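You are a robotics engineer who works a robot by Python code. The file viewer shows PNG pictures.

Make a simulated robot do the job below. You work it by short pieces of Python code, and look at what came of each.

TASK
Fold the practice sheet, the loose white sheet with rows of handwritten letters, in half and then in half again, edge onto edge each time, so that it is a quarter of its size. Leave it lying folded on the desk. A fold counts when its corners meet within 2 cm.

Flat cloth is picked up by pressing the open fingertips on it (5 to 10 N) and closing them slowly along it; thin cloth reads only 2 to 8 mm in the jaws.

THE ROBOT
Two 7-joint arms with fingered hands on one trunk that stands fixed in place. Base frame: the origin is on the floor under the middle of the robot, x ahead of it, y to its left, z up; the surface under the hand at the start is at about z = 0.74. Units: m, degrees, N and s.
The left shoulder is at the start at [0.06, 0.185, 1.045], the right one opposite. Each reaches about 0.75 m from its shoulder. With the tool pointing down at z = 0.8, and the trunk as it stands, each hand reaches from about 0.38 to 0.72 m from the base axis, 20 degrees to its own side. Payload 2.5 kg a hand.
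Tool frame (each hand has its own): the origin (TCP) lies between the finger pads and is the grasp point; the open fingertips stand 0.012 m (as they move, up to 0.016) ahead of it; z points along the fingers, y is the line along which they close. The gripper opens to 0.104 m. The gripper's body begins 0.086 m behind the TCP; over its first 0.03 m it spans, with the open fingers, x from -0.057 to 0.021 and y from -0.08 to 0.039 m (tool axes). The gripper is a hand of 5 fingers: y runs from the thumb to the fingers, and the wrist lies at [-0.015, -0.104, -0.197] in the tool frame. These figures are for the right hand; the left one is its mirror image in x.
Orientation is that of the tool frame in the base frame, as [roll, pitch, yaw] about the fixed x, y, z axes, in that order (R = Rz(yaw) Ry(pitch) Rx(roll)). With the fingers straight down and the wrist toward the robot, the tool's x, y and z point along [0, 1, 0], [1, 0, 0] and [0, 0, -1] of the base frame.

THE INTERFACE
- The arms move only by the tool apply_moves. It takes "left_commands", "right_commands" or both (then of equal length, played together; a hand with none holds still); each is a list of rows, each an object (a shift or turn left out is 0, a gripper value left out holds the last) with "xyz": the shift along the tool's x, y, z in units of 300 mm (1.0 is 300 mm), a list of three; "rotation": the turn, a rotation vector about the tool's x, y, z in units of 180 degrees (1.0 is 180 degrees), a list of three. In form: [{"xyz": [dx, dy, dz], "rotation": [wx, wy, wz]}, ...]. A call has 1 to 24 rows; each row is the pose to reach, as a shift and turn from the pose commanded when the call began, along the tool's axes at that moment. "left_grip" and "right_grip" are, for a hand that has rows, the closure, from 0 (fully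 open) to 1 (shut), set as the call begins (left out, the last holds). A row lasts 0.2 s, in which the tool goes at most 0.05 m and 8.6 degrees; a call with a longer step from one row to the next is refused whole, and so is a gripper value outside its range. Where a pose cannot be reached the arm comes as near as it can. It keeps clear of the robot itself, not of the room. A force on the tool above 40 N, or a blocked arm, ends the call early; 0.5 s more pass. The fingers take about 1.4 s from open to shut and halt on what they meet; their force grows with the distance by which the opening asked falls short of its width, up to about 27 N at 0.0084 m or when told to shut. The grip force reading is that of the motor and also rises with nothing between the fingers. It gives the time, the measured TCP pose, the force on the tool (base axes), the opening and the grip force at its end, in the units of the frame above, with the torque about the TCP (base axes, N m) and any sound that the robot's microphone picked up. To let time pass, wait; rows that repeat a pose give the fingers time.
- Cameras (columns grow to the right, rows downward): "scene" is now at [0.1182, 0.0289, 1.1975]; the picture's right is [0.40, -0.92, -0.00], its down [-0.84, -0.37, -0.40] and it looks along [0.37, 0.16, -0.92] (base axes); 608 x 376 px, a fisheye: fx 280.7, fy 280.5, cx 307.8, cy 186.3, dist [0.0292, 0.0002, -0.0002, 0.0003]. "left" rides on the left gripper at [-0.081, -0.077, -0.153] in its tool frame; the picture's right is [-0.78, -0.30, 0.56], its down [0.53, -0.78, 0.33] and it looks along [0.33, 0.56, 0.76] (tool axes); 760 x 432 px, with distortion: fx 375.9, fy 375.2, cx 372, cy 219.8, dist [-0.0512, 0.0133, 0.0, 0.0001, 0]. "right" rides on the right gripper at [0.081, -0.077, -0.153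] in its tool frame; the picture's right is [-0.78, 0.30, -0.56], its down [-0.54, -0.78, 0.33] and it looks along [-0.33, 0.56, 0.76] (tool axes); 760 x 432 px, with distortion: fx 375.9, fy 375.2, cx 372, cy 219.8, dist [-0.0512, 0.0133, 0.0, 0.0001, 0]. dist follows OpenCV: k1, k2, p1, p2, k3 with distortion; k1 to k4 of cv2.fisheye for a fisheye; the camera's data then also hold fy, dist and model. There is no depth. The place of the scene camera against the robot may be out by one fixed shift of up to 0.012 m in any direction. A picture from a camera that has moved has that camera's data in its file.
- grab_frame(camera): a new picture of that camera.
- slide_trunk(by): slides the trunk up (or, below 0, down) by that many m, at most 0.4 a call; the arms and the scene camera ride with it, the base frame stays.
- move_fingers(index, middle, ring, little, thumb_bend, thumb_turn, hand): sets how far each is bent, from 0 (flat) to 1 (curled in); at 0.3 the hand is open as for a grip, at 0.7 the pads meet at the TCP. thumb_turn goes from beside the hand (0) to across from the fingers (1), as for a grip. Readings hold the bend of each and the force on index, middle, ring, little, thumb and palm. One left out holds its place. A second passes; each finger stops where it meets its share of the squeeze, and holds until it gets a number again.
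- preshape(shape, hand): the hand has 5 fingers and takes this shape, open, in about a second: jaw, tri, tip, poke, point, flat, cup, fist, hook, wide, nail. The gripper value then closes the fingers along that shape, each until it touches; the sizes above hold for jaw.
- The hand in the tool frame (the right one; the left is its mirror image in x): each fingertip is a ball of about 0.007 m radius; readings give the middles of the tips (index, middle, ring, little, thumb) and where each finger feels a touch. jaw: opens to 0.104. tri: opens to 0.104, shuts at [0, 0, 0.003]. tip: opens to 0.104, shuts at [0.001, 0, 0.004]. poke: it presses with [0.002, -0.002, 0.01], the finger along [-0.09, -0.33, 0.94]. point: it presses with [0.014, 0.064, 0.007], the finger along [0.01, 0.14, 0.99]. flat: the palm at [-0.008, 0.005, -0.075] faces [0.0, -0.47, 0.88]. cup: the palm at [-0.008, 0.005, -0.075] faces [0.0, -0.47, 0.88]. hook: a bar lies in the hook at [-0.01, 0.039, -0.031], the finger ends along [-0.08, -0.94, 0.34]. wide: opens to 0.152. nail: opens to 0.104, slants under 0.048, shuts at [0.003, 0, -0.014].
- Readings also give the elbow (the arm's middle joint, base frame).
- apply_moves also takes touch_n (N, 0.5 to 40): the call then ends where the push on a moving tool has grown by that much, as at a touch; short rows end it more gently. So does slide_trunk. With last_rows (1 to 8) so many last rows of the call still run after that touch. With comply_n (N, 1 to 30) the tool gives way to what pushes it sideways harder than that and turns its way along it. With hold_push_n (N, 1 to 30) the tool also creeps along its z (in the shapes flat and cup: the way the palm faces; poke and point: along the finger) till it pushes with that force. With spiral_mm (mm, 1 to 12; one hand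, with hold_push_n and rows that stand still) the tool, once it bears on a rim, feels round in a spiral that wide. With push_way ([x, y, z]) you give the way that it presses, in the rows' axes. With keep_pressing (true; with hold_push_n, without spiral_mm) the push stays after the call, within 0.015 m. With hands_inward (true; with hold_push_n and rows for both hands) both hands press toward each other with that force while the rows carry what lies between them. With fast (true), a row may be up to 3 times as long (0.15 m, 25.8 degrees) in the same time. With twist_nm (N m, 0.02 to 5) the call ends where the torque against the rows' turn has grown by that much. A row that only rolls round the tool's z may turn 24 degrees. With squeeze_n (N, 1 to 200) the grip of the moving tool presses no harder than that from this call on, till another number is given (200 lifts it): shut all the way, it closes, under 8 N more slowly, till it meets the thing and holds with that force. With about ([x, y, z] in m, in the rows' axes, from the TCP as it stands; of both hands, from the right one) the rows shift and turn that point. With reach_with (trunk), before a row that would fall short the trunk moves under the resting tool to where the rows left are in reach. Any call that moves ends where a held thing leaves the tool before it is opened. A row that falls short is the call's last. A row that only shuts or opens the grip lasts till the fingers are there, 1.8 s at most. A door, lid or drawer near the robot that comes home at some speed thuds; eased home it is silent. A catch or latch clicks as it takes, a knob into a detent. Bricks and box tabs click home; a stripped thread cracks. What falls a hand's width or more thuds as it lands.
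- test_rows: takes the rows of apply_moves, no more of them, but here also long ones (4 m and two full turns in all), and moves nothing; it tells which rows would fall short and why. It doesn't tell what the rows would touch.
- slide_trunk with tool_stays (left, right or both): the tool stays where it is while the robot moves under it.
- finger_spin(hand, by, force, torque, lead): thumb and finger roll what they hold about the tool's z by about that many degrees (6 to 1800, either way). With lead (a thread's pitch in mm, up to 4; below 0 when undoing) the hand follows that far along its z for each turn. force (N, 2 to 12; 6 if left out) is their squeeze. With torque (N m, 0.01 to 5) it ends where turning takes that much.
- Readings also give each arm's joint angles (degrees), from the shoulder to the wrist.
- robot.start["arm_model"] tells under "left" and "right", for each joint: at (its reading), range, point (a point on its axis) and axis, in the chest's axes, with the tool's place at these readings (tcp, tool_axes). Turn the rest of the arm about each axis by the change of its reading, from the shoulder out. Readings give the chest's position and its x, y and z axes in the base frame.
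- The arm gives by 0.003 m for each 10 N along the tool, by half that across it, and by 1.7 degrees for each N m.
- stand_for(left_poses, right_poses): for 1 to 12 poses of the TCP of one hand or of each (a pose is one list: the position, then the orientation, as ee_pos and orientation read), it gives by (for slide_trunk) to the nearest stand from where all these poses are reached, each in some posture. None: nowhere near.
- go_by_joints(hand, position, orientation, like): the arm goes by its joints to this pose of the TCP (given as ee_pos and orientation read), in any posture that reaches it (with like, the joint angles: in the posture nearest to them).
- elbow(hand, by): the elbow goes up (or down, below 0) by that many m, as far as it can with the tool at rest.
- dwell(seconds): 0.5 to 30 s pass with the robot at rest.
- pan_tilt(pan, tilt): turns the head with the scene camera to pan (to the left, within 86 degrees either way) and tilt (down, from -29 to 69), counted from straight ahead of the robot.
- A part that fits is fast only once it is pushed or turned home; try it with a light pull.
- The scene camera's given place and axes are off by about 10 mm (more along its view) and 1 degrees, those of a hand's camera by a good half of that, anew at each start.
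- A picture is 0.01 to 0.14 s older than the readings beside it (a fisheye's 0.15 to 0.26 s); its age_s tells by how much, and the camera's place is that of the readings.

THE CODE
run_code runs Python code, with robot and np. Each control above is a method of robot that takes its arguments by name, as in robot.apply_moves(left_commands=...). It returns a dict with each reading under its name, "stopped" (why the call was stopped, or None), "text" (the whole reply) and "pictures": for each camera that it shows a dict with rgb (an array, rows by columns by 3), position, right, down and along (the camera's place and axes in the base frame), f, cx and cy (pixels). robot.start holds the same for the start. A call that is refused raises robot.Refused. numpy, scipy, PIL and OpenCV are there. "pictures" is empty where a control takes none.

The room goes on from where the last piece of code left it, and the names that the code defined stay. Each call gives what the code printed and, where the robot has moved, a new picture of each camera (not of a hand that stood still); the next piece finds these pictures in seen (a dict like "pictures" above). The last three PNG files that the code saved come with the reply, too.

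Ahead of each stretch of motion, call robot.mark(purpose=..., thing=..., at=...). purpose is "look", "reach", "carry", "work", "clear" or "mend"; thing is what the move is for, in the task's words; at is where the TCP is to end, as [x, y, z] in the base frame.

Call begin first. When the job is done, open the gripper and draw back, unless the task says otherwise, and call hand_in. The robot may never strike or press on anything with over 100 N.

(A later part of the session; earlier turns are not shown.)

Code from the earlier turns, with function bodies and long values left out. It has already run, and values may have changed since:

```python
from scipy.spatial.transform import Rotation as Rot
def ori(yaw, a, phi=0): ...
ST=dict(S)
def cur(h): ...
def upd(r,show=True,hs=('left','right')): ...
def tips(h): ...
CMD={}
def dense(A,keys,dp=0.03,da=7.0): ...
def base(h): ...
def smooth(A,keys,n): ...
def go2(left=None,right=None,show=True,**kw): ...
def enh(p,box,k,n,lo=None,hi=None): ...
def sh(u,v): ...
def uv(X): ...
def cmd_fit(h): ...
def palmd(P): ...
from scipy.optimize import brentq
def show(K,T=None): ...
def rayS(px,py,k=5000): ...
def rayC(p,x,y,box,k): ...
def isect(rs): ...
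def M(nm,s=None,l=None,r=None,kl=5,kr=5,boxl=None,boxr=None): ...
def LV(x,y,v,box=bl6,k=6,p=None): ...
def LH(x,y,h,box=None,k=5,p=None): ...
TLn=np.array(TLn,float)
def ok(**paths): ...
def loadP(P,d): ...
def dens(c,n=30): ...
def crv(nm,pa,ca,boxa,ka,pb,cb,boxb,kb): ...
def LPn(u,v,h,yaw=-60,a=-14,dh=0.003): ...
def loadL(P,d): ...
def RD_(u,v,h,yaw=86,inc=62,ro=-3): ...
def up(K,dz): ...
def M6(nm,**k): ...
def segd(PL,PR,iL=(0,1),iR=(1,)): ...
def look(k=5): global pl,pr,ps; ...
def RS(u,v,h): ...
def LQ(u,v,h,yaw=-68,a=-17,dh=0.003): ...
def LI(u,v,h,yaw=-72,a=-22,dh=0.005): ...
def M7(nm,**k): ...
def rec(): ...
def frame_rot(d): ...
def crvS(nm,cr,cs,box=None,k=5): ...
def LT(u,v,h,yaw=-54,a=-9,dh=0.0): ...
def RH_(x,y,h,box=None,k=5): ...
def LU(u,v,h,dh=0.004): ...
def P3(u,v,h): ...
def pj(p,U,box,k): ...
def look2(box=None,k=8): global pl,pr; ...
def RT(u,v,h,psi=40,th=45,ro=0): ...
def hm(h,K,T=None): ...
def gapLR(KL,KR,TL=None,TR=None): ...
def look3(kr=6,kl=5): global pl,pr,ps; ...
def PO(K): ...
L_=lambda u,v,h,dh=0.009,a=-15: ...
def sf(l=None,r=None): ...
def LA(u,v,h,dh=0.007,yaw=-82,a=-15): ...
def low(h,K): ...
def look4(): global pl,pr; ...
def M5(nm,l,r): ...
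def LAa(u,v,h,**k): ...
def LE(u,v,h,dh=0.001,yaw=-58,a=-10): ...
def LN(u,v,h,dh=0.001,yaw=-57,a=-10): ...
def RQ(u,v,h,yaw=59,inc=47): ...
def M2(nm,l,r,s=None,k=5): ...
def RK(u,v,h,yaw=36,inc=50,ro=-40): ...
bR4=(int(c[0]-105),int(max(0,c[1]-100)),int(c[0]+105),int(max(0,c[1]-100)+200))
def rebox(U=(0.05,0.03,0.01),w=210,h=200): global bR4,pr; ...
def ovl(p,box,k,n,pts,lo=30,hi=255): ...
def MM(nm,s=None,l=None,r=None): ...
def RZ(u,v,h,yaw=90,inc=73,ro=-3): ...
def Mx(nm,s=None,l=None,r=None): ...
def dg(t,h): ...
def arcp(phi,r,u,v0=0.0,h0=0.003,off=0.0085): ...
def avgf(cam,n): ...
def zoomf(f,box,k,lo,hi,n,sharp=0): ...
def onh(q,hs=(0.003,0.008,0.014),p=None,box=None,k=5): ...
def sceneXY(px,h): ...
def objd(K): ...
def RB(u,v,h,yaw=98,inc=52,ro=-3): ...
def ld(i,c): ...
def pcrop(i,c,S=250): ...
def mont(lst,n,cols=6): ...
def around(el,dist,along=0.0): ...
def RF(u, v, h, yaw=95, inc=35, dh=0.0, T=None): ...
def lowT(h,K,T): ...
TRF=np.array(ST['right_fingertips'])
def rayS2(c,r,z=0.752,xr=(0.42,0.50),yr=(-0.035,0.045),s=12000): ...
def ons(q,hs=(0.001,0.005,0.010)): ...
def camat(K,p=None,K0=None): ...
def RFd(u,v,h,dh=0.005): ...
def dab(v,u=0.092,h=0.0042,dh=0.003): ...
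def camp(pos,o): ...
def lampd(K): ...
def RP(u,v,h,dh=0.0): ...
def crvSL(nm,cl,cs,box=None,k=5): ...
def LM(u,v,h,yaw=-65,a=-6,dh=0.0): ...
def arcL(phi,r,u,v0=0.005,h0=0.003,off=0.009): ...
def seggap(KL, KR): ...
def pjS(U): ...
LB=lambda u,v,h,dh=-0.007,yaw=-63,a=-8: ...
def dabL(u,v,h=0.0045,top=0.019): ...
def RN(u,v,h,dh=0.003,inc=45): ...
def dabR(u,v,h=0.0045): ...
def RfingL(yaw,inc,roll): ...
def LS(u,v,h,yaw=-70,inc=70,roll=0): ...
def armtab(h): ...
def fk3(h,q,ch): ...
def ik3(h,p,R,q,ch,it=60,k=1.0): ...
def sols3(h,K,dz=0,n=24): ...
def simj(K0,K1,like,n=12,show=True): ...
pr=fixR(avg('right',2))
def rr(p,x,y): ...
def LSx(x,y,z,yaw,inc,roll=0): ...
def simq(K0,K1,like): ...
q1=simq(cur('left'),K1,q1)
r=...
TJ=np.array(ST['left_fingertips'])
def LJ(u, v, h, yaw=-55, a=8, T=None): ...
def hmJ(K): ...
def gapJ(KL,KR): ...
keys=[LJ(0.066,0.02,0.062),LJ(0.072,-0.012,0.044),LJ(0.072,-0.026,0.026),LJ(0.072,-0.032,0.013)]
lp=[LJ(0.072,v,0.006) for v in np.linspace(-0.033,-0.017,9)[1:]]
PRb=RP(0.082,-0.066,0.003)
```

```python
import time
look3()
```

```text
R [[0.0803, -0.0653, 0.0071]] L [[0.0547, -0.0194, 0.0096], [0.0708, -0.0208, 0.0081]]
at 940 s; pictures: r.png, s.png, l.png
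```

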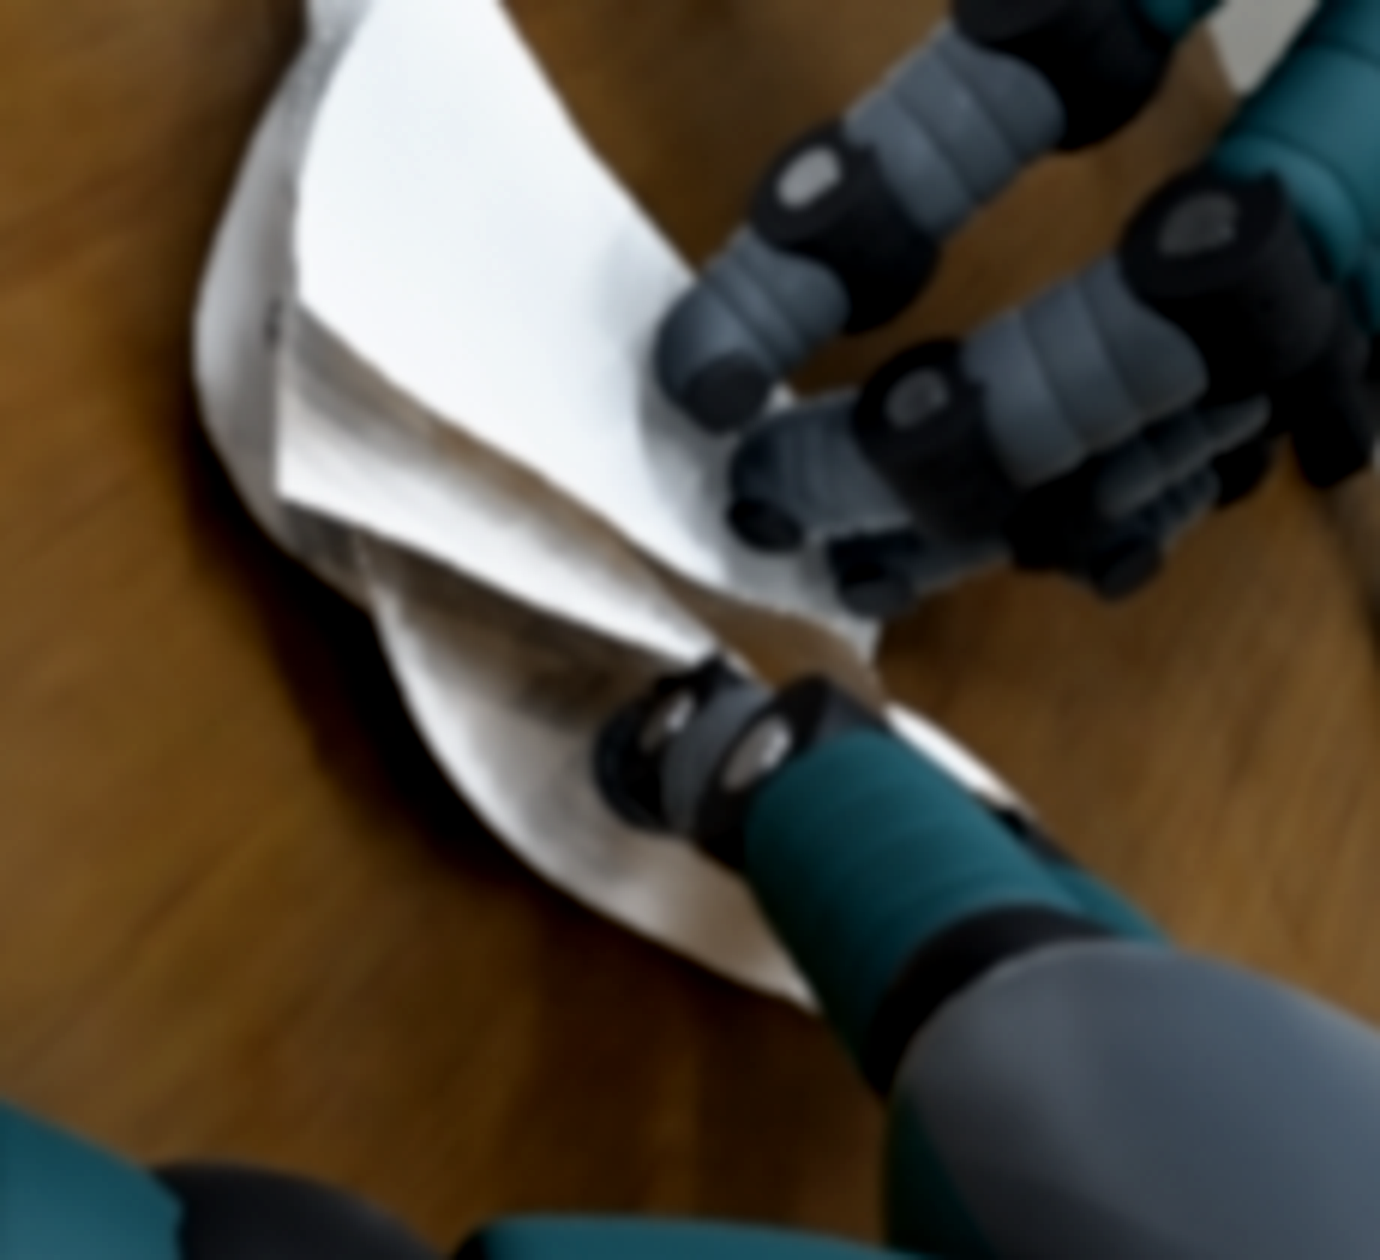

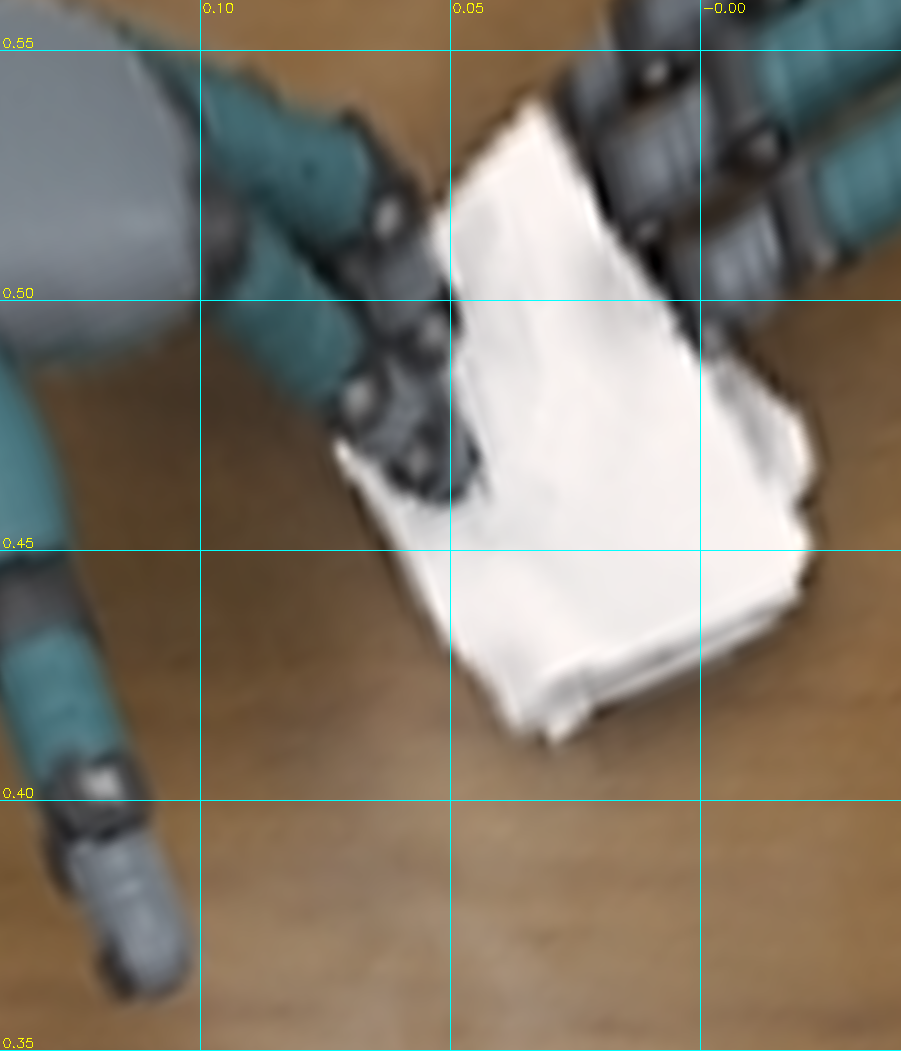

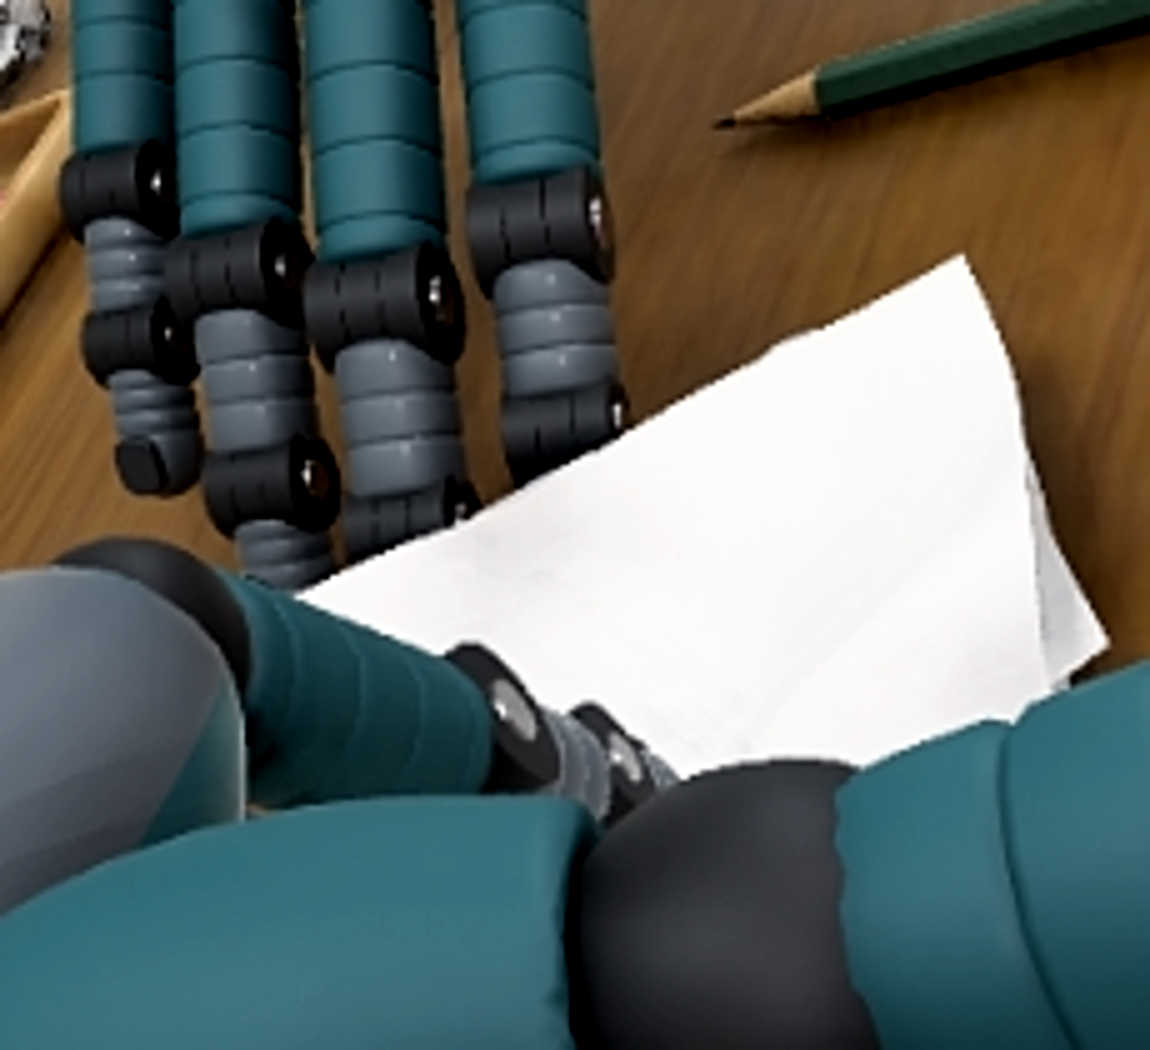

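```python
f=5/6
Mx('LR',s=(808,548),l=(965,255),r=(300*f,300*f))
Mx('LR sl',s=(808,548),l=(965,255))
Mx('CR',s=(535,98),r=(880*f,630*f))
Mx('UR',s=(797,598),r=(278*f,492*f))
print(uv(tips('left')).round(4), uv(tips('right')).round(4))
print({k:v for k,v in ST.items() if k.startswith('left') and 'cam' not in k})
```

```text
LR [-0.0056, -0.0688, 0.0191] [0.0007, 0.0006, 0.001]
LR sl [-0.0056, -0.068, 0.0203] [0.0001, 0.0001]
CR [0.0738, -0.0538, 0.0317] [0.0107, 0.0107]
UR [0.0019, -0.0706, 0.0025] [0.0045, 0.0045]
[[ 0.0547 -0.0194  0.0096]
 [ 0.0708 -0.0208  0.0081]
 [ 0.0881 -0.0176  0.008 ]
 [ 0.1098 -0.0081  0.0246]
 [-0.0466  0.0889  0.0918]] [[ 0.0555 -0.0683  0.0069]
 [ 0.0803 -0.0653  0.0071]
 [ 0.0984 -0.0801  0.0155]
 [ 0.1089 -0.1036  0.035 ]
 [-0.0842 -0.1755  0.0514]]
{'left_ee_pos': [0.4394, 0.1027, 0.7434], 'left_orientation': [171.3, 7.2, 34.9], 'left_wrist_force': [-0.3, -1.3, 2.1], 'left_wrist_torque': [-0.12, -0.08, -0.07], 'left_width': 0.1548, 'left_grip_force': 0.1, 'left_shape': 'fingers', 'left_bend': [0.31, 0.29, 0.29, 0.3, 0.01, 0.05], 'left_finger forces': [0.0, 0.0, 0.0, 0.0, 0.0, 0.0], 'left_fingertips': [[-0.0062, 0.0582, 0.0034], [0.0098, 0.0612, 0.0033], [0.0272, 0.06, 0.001], [0.0474, 0.0556, -0.0192], [-0.1062, -0.0473, -0.0838]], 'left_joint angles': [44.4, 53.2, -58.7, 102.7, 83.1, -45.6, -17.8], 'left_elbow': [0.1901, 0.392, 0.9362], 'left_mean force': [-0.04, 0.05, -0.21], "left joints allow a turn about the tool's z of": [150.0, -170.0], 'left_touch': [None, [0.0157, 0.1032, -0.0277], None, None, None], 'left_still pressing with': 14, 'left hand out of reach, approached as far as the arm can': 'row 7 (row 7: joint 1, 2 at its end (1 is at the shoulder); short by 0.003 m and 0.0 degrees)'}
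at 940 s; pictures: none, as the robot has not moved
```

```python
K1=LJ(0.073,-0.0065,0.0068); K2=LJ(0.073,-0.0065,0.001)
P=dense(CMD['left'],[LJ(0.0725,-0.012,0.0066),K1],dp=0.004,da=5)+[LJ(0.073,-0.0065,0.004),K2,K2,K2]
print(len(P),lampd(K2),palmd([K2]).min()); ok(left=P)
robot.mark(purpose='work',thing='practice sheet',at=K2[0].tolist())
r=go2(left=P)
print(uv(tips('left')).round(4), r.get('left_mean force'), r.get('left_bend'))
```

```text
Traceback (most recent call last):
  File "code728", line 3, in <module>
    print(len(P),lampd(K2),palmd([K2]).min()); ok(left=P)
                           ~~~~~^^^^^^
  File "code308", line 6, in palmd
    d1=np.linalg.norm(pts@P[1].T+P[0]-BALL,axis=1).min()-0.023
                          ~^^^
IndexError: list index out of range
at 940 s; pictures: none, as the robot has not moved
```

```python
print(len(P),lampd(K2),np.min(palmd(K2))); ok(left=P)
robot.mark(purpose='work',thing='practice sheet',at=K2[0].tolist())
r=go2(left=P)
print(uv(tips('left')).round(4), r.get('left_mean force'), r.get('left_bend'))
```

```text
8 0.042 0.08
stopped: None t 941.5 chest [0.0036, 0.0014, 1.0559]
left [0.4363, 0.1112, 0.7416] [170.5, 7.0, 35.0] F [-1.9, 0.6, 7.4] w 0.1548 g 0.0 ff [0.0, 0.1, 0.1, 0.1, 0.0, 0.1] q [42.9, 55.0, -57.9, 103.0, 85.0, -44.2, -20.4]
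[[ 0.0563 -0.0104  0.0086]
 [ 0.0725 -0.0118  0.0072]
 [ 0.0898 -0.0085  0.0071]
 [ 0.1113  0.0013  0.0237]
 [-0.0457  0.0986  0.0888]] [-1.52, 0.78, 7.72] [0.3, 0.29, 0.3, 0.3, 0.01, 0.05]
at 942 s; pictures: scene, left
```

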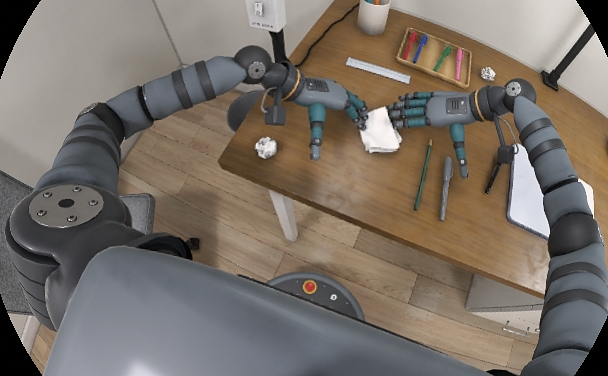

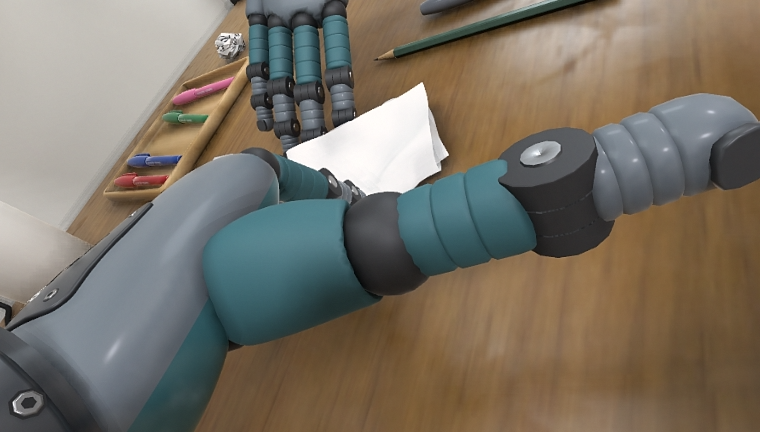

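```python
def LJr(u,v,h,yaw=-55,a=8,dh=0.0):
    # as LJ, index tip dh higher than the ring tip
    T=TJ; f=np.array([np.cos(np.radians(yaw)),np.sin(np.radians(yaw)),0])
    Rr=lambda ro:Rot.from_rotvec(np.radians(ro)*f).as_matrix()@ori(yaw,a)
    R=Rr(brentq(lambda ro:(Rr(ro)@(T[0]-T[2]))[2]-dh,-40,40)); return (np.r_[sh(u,v),0.74+h]-R@T[1],R)
K3=LJr(0.073,-0.005,-0.009,dh=-0.002)
P=dense(CMD['left'],[K3],dp=0.003,da=5)+[K3]*8
ok(left=P)
r=go2(left=P)
print(uv(tips('left')).round(4), r.get('left_mean force'), r.get('left_bend'))
look3()
```

```text
stopped: None t 944.0 chest [0.0002, 0.0005, 1.0553]
left [0.4356, 0.1124, 0.738] [168.5, 3.1, 34.5] F [-4.8, 1.2, 17.9] w 0.1549 g 0.0 ff [0.0, 0.0, 0.1, 0.0, 0.1, 0.0] q [40.8, 56.1, -58.1, 105.1, 81.1, -39.9, -20.7]
[[ 0.0547 -0.0093  0.0072]
 [ 0.0717 -0.0105  0.0083]
 [ 0.0888 -0.0079  0.0091]
 [ 0.1093  0.0031  0.0253]
 [-0.0513  0.1029  0.0763]] [-4.44, 2.3, 18.17] [0.3, 0.29, 0.29, 0.3, 0.01, 0.05]
R [[0.0812, -0.0644, 0.0054]] L [[0.0547, -0.0093, 0.0072], [0.0717, -0.0105, 0.0083]]
at 944 s; pictures: scene, left, r.png, s.png, l.png
```

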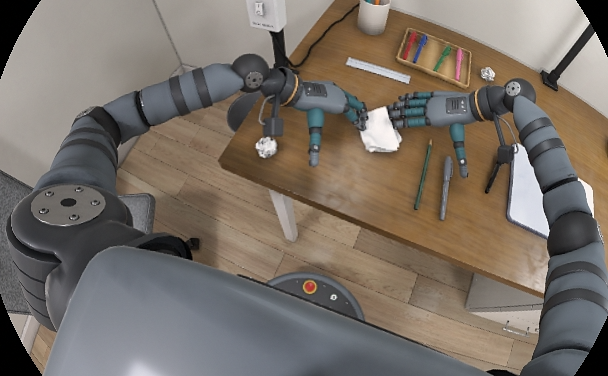

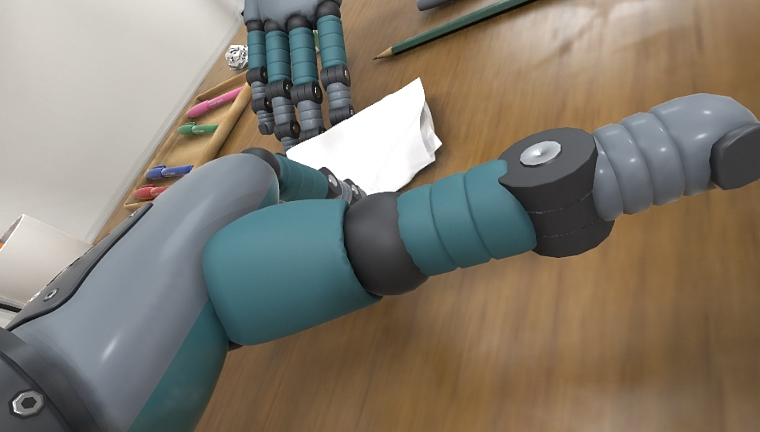

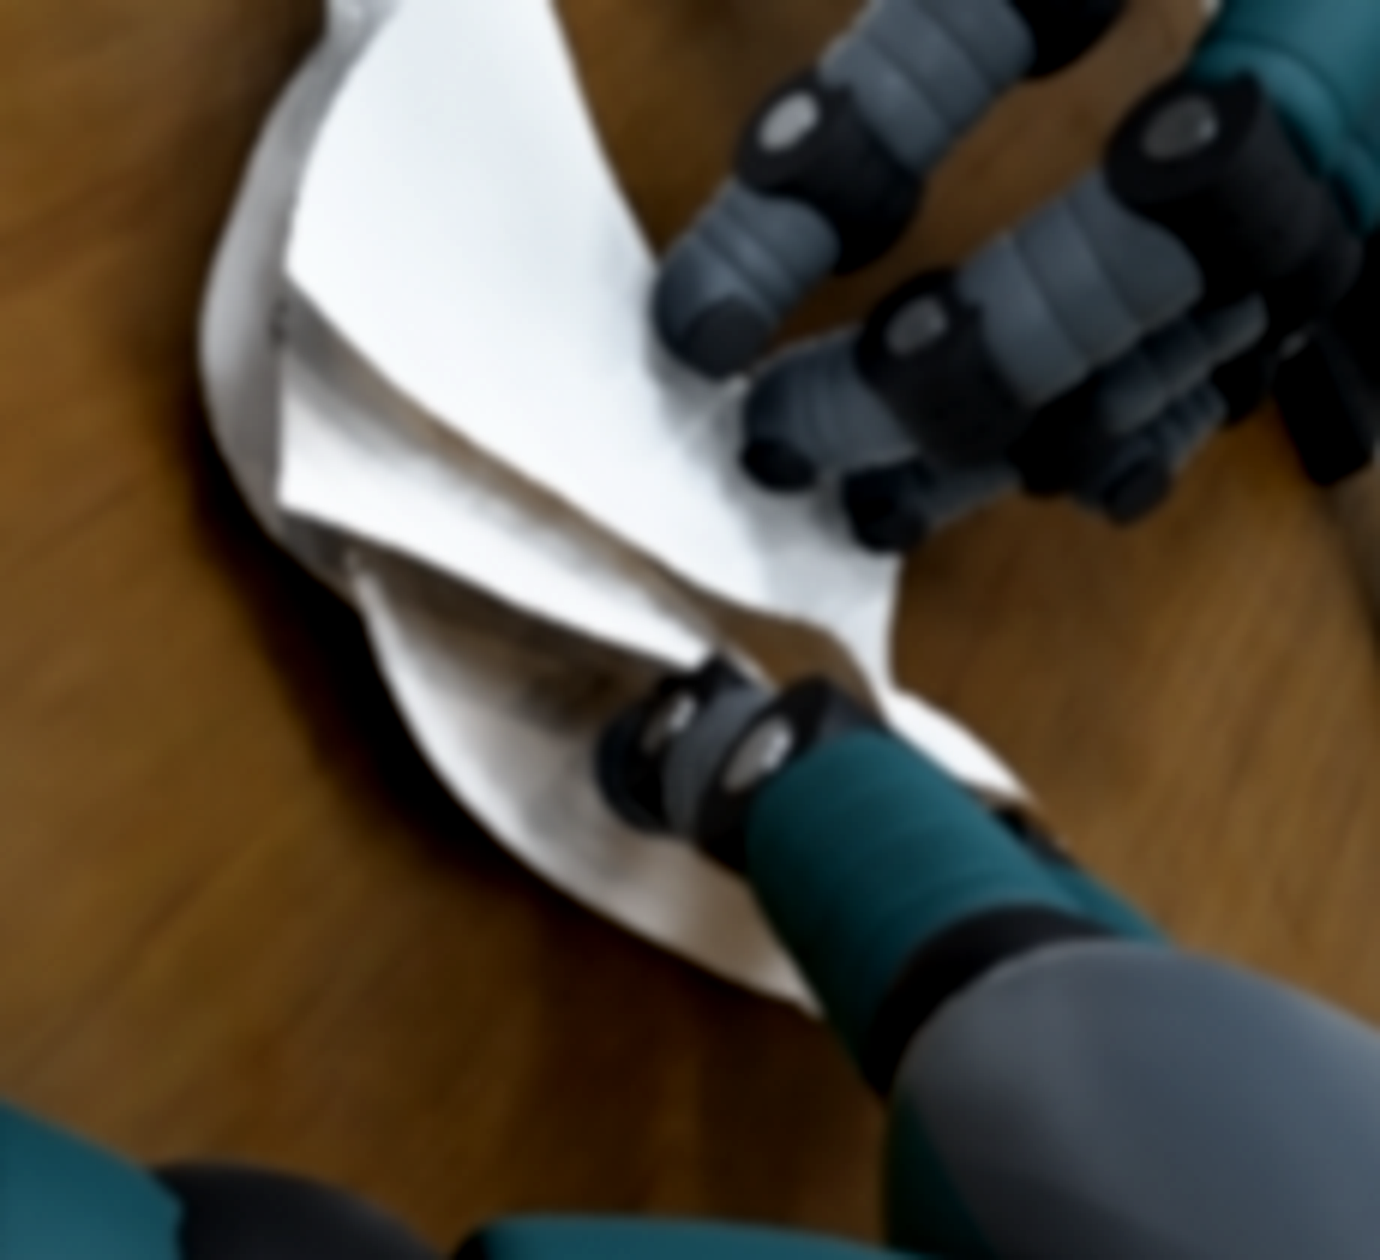

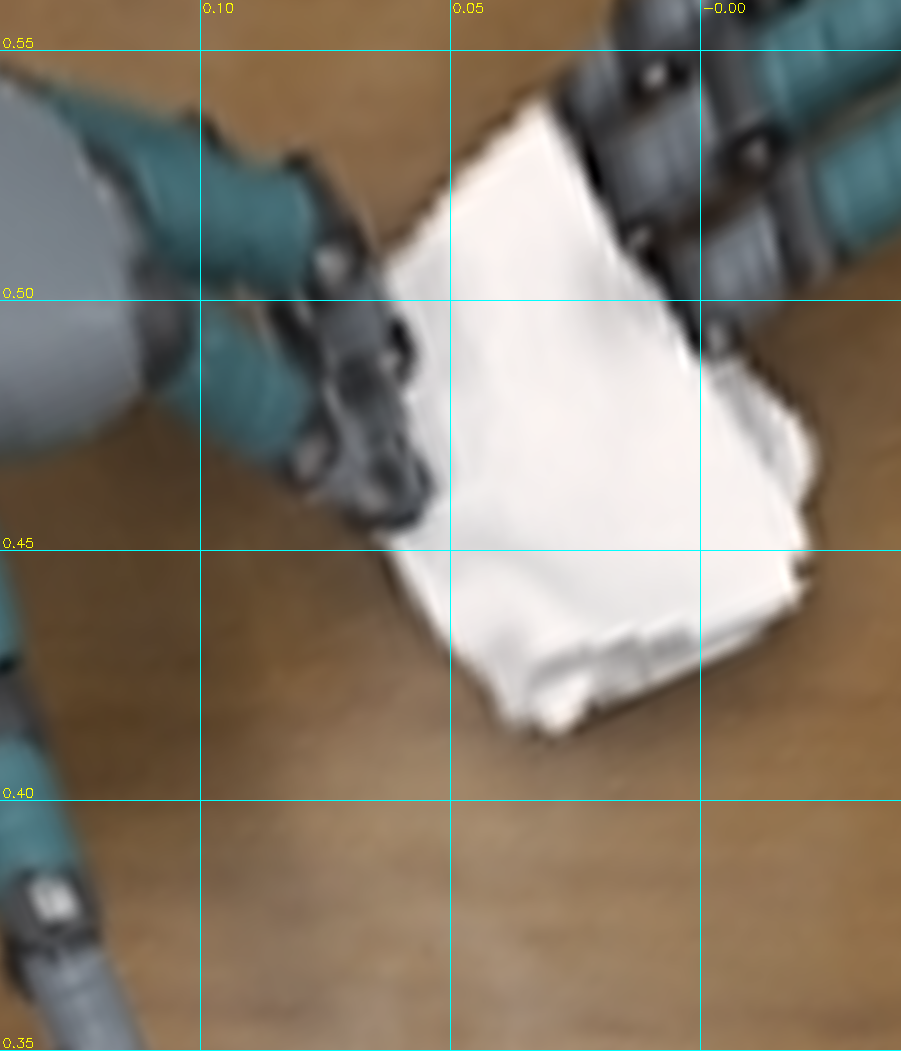

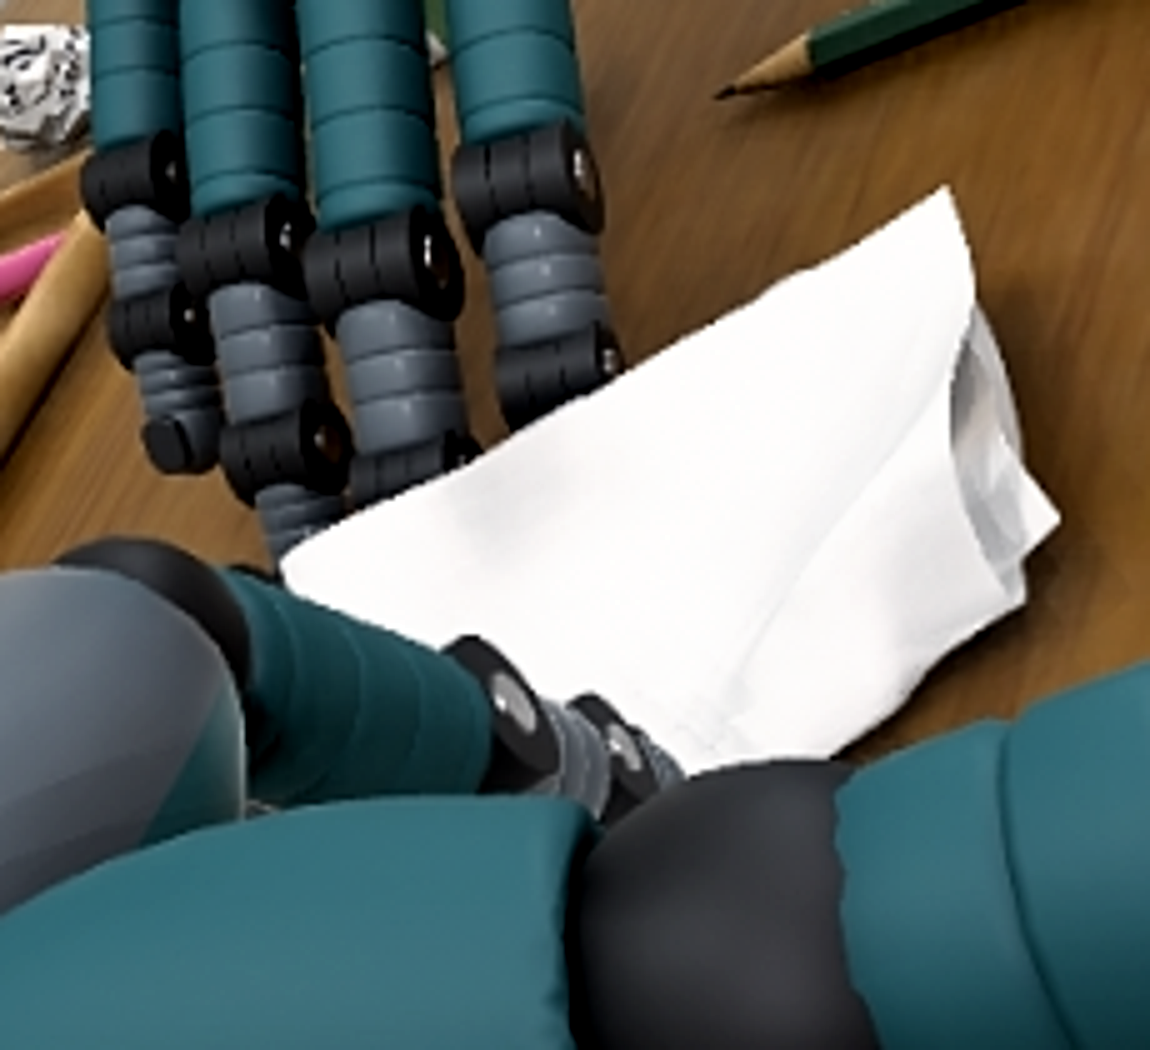

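```python
K4=LJr(0.073,-0.005,-0.008,dh=0.0012)
P=dense(CMD['left'],[K4],dp=0.003,da=2)+[K4]*7
ok(left=P)
r=go2(left=P)
print(uv(tips('left')).round(4), r.get('left_mean force'), r.get('left_bend'))
K5=LJ(0.060,0.002,0.026)
P=[LJ(0.073,-0.006,0.0),LJ(0.073,-0.007,0.008),LJ(0.071,-0.004,0.016),LJ(0.065,0.0,0.023),K5]
ok(left=P); print(np.min(palmd(K5)))
robot.mark(purpose='reach',thing='practice sheet',at=K5[0].tolist())
r=go2(left=P)
look3()
```

```text
stopped: None t 946.1 chest [0.0007, 0.0005, 1.0552]
left [0.4358, 0.1126, 0.7397] [168.9, 8.4, 34.6] F [-3.4, 1.4, 14.7] w 0.1549 g 0.1 ff [0.0, 0.0, 0.1, 0.0, 0.0, 0.0] q [41.5, 54.9, -56.9, 101.0, 89.4, -43.2, -24.9]
[[ 0.0563 -0.0086  0.0088]
 [ 0.073  -0.0104  0.0086]
 [ 0.0901 -0.0078  0.0078]
 [ 0.1119  0.0033  0.022 ]
 [-0.0434  0.103   0.0876]] [-3.04, 2.15, 15.71] [0.3, 0.28, 0.29, 0.3, 0.01, 0.05]
0.09
stopped: stopped in row 5 (left hand): the held thing left the tool; the commanded pose is now the measured one t 947.4 chest [0.0047, 0.0, 1.0543]
left [0.4313, 0.1142, 0.7525] [171.8, 7.3, 34.8] F [-0.7, 0.2, 0.3] w 0.1547 g 0.0 ff [0.1, 0.0, 0.0, 0.0, 0.1, 0.1] q [44.1, 56.2, -57.2, 105.2, 85.1, -46.8, -18.2]
stopped: None t 948.3 chest [0.0042, 0.0, 1.0544]
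left [0.4198, 0.1149, 0.7628] [171.6, 6.8, 35.4] F [-0.4, -0.5, -0.4] w 0.1547 g 0.2 ff [0.1, 0.0, 0.1, 0.0, 0.1, 0.0] q [43.6, 58.9, -56.8, 109.7, 83.4, -46.3, -14.7]
R [[0.0817, -0.066, 0.0077]] L [[0.0436, 0.0016, 0.0284], [0.062, 0.0009, 0.0262]]
at 948 s; pictures: scene, left, r.png, s.png, l.png
```

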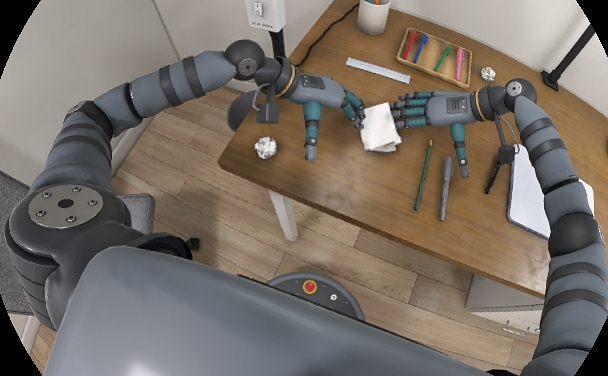

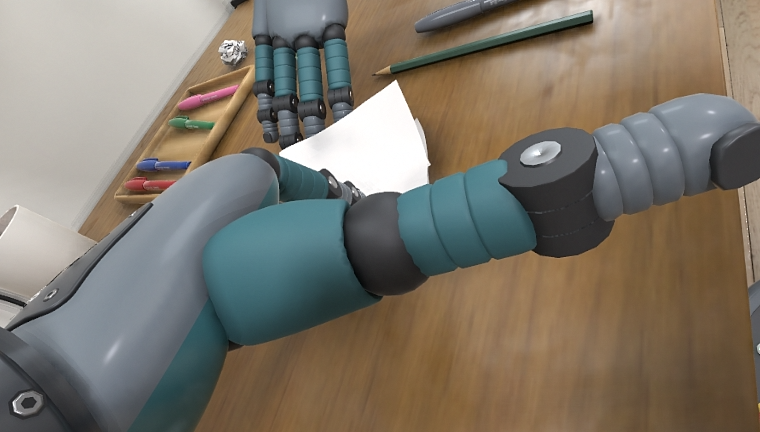

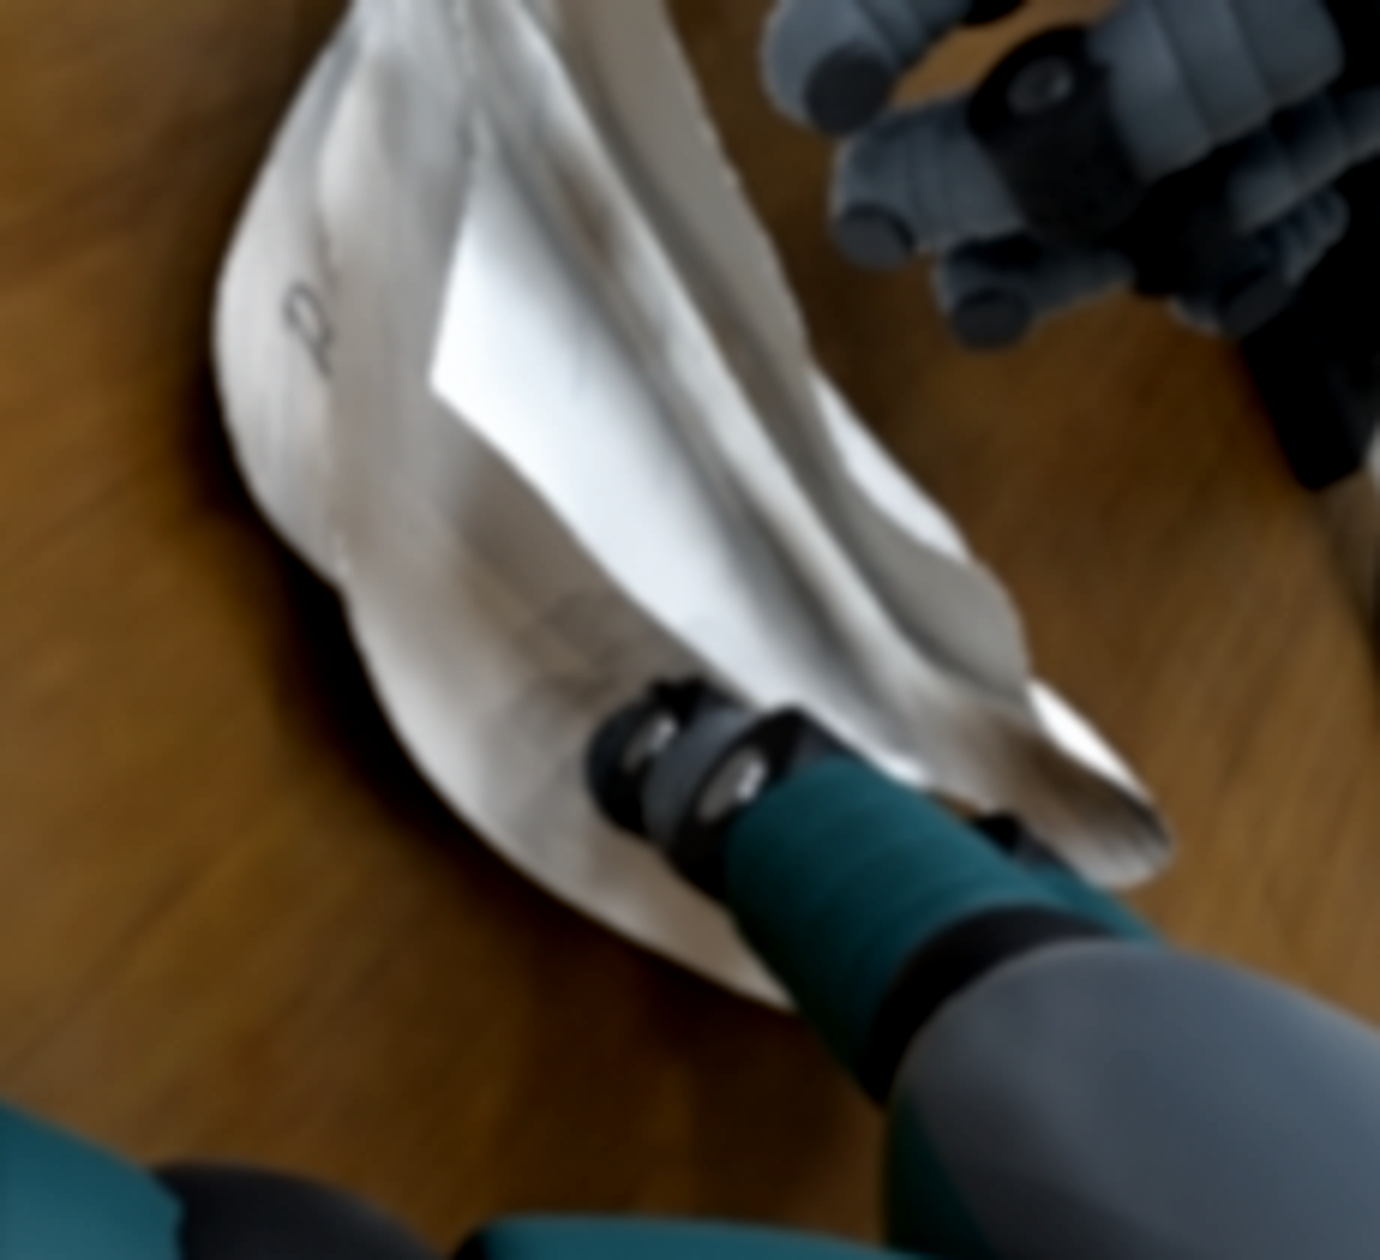

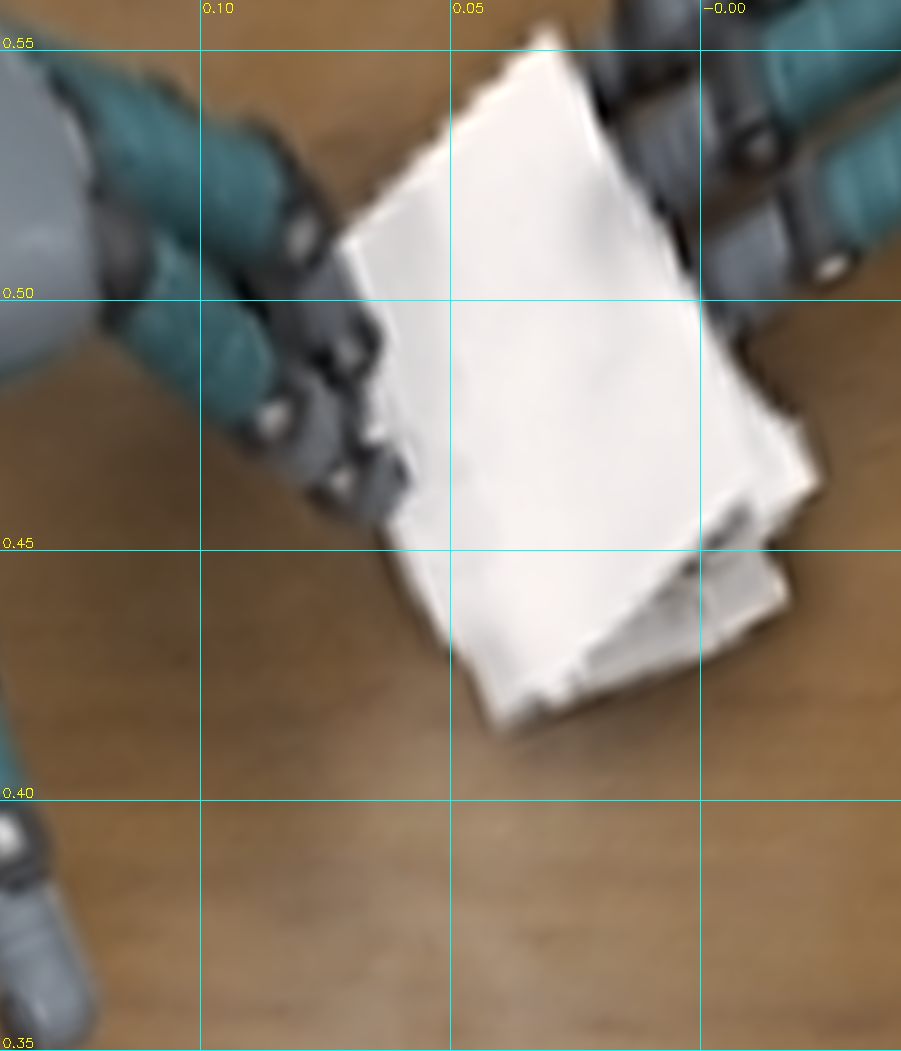

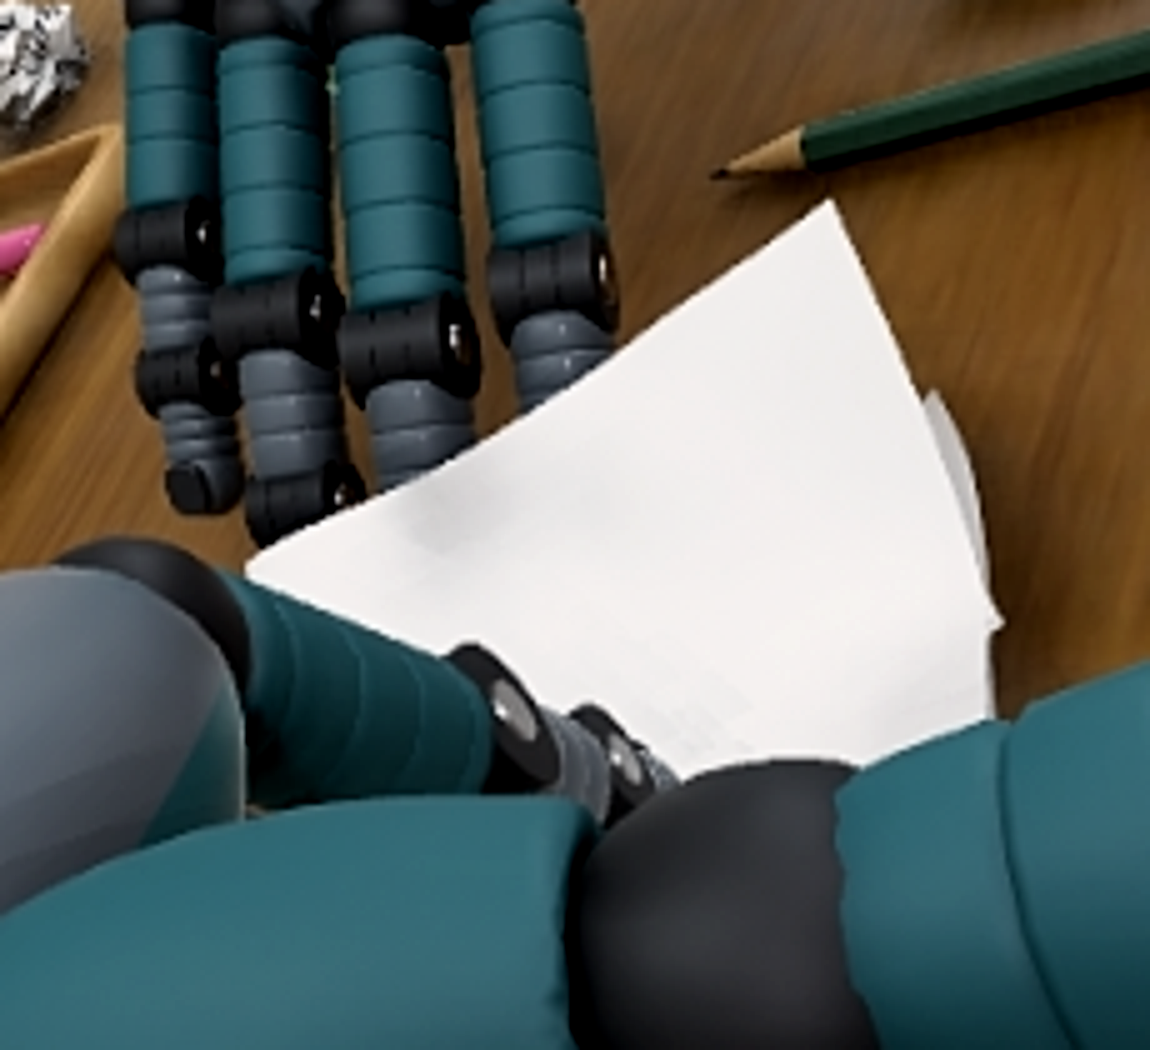

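```python
f=5/6
Mx('LR',s=(748,495),l=(832,200))
Mx('CR',s=(548,28),l=(245,565))
Mx('CR3',s=(548,28),l=(245,565),r=(1170*f,850*f))
Mx('UR',s=(820,480),r=(432*f,383*f))
Mx('UR b',s=(790,600),r=(432*f,383*f))
rebox((0.05,-0.04,0.03),260,260)
enh(pr,bR4,5,'r.png',45,255)
```

```text
LR [-0.0058, -0.051, 0.0518] [0.0038, 0.0038]
CR [0.0915, -0.0634, 0.0435] [0.0031, 0.0031]
CR3 [0.0933, -0.0652, 0.0424] [0.0038, 0.0025, 0.0015]
UR [0.0021, -0.0739, 0.0268] [0.0011, 0.0011]
UR b [-0.0001, -0.0651, 0.0171] [0.0096, 0.0096]
(325, 0, 585, 260)
at 948 s; pictures: r.png
```

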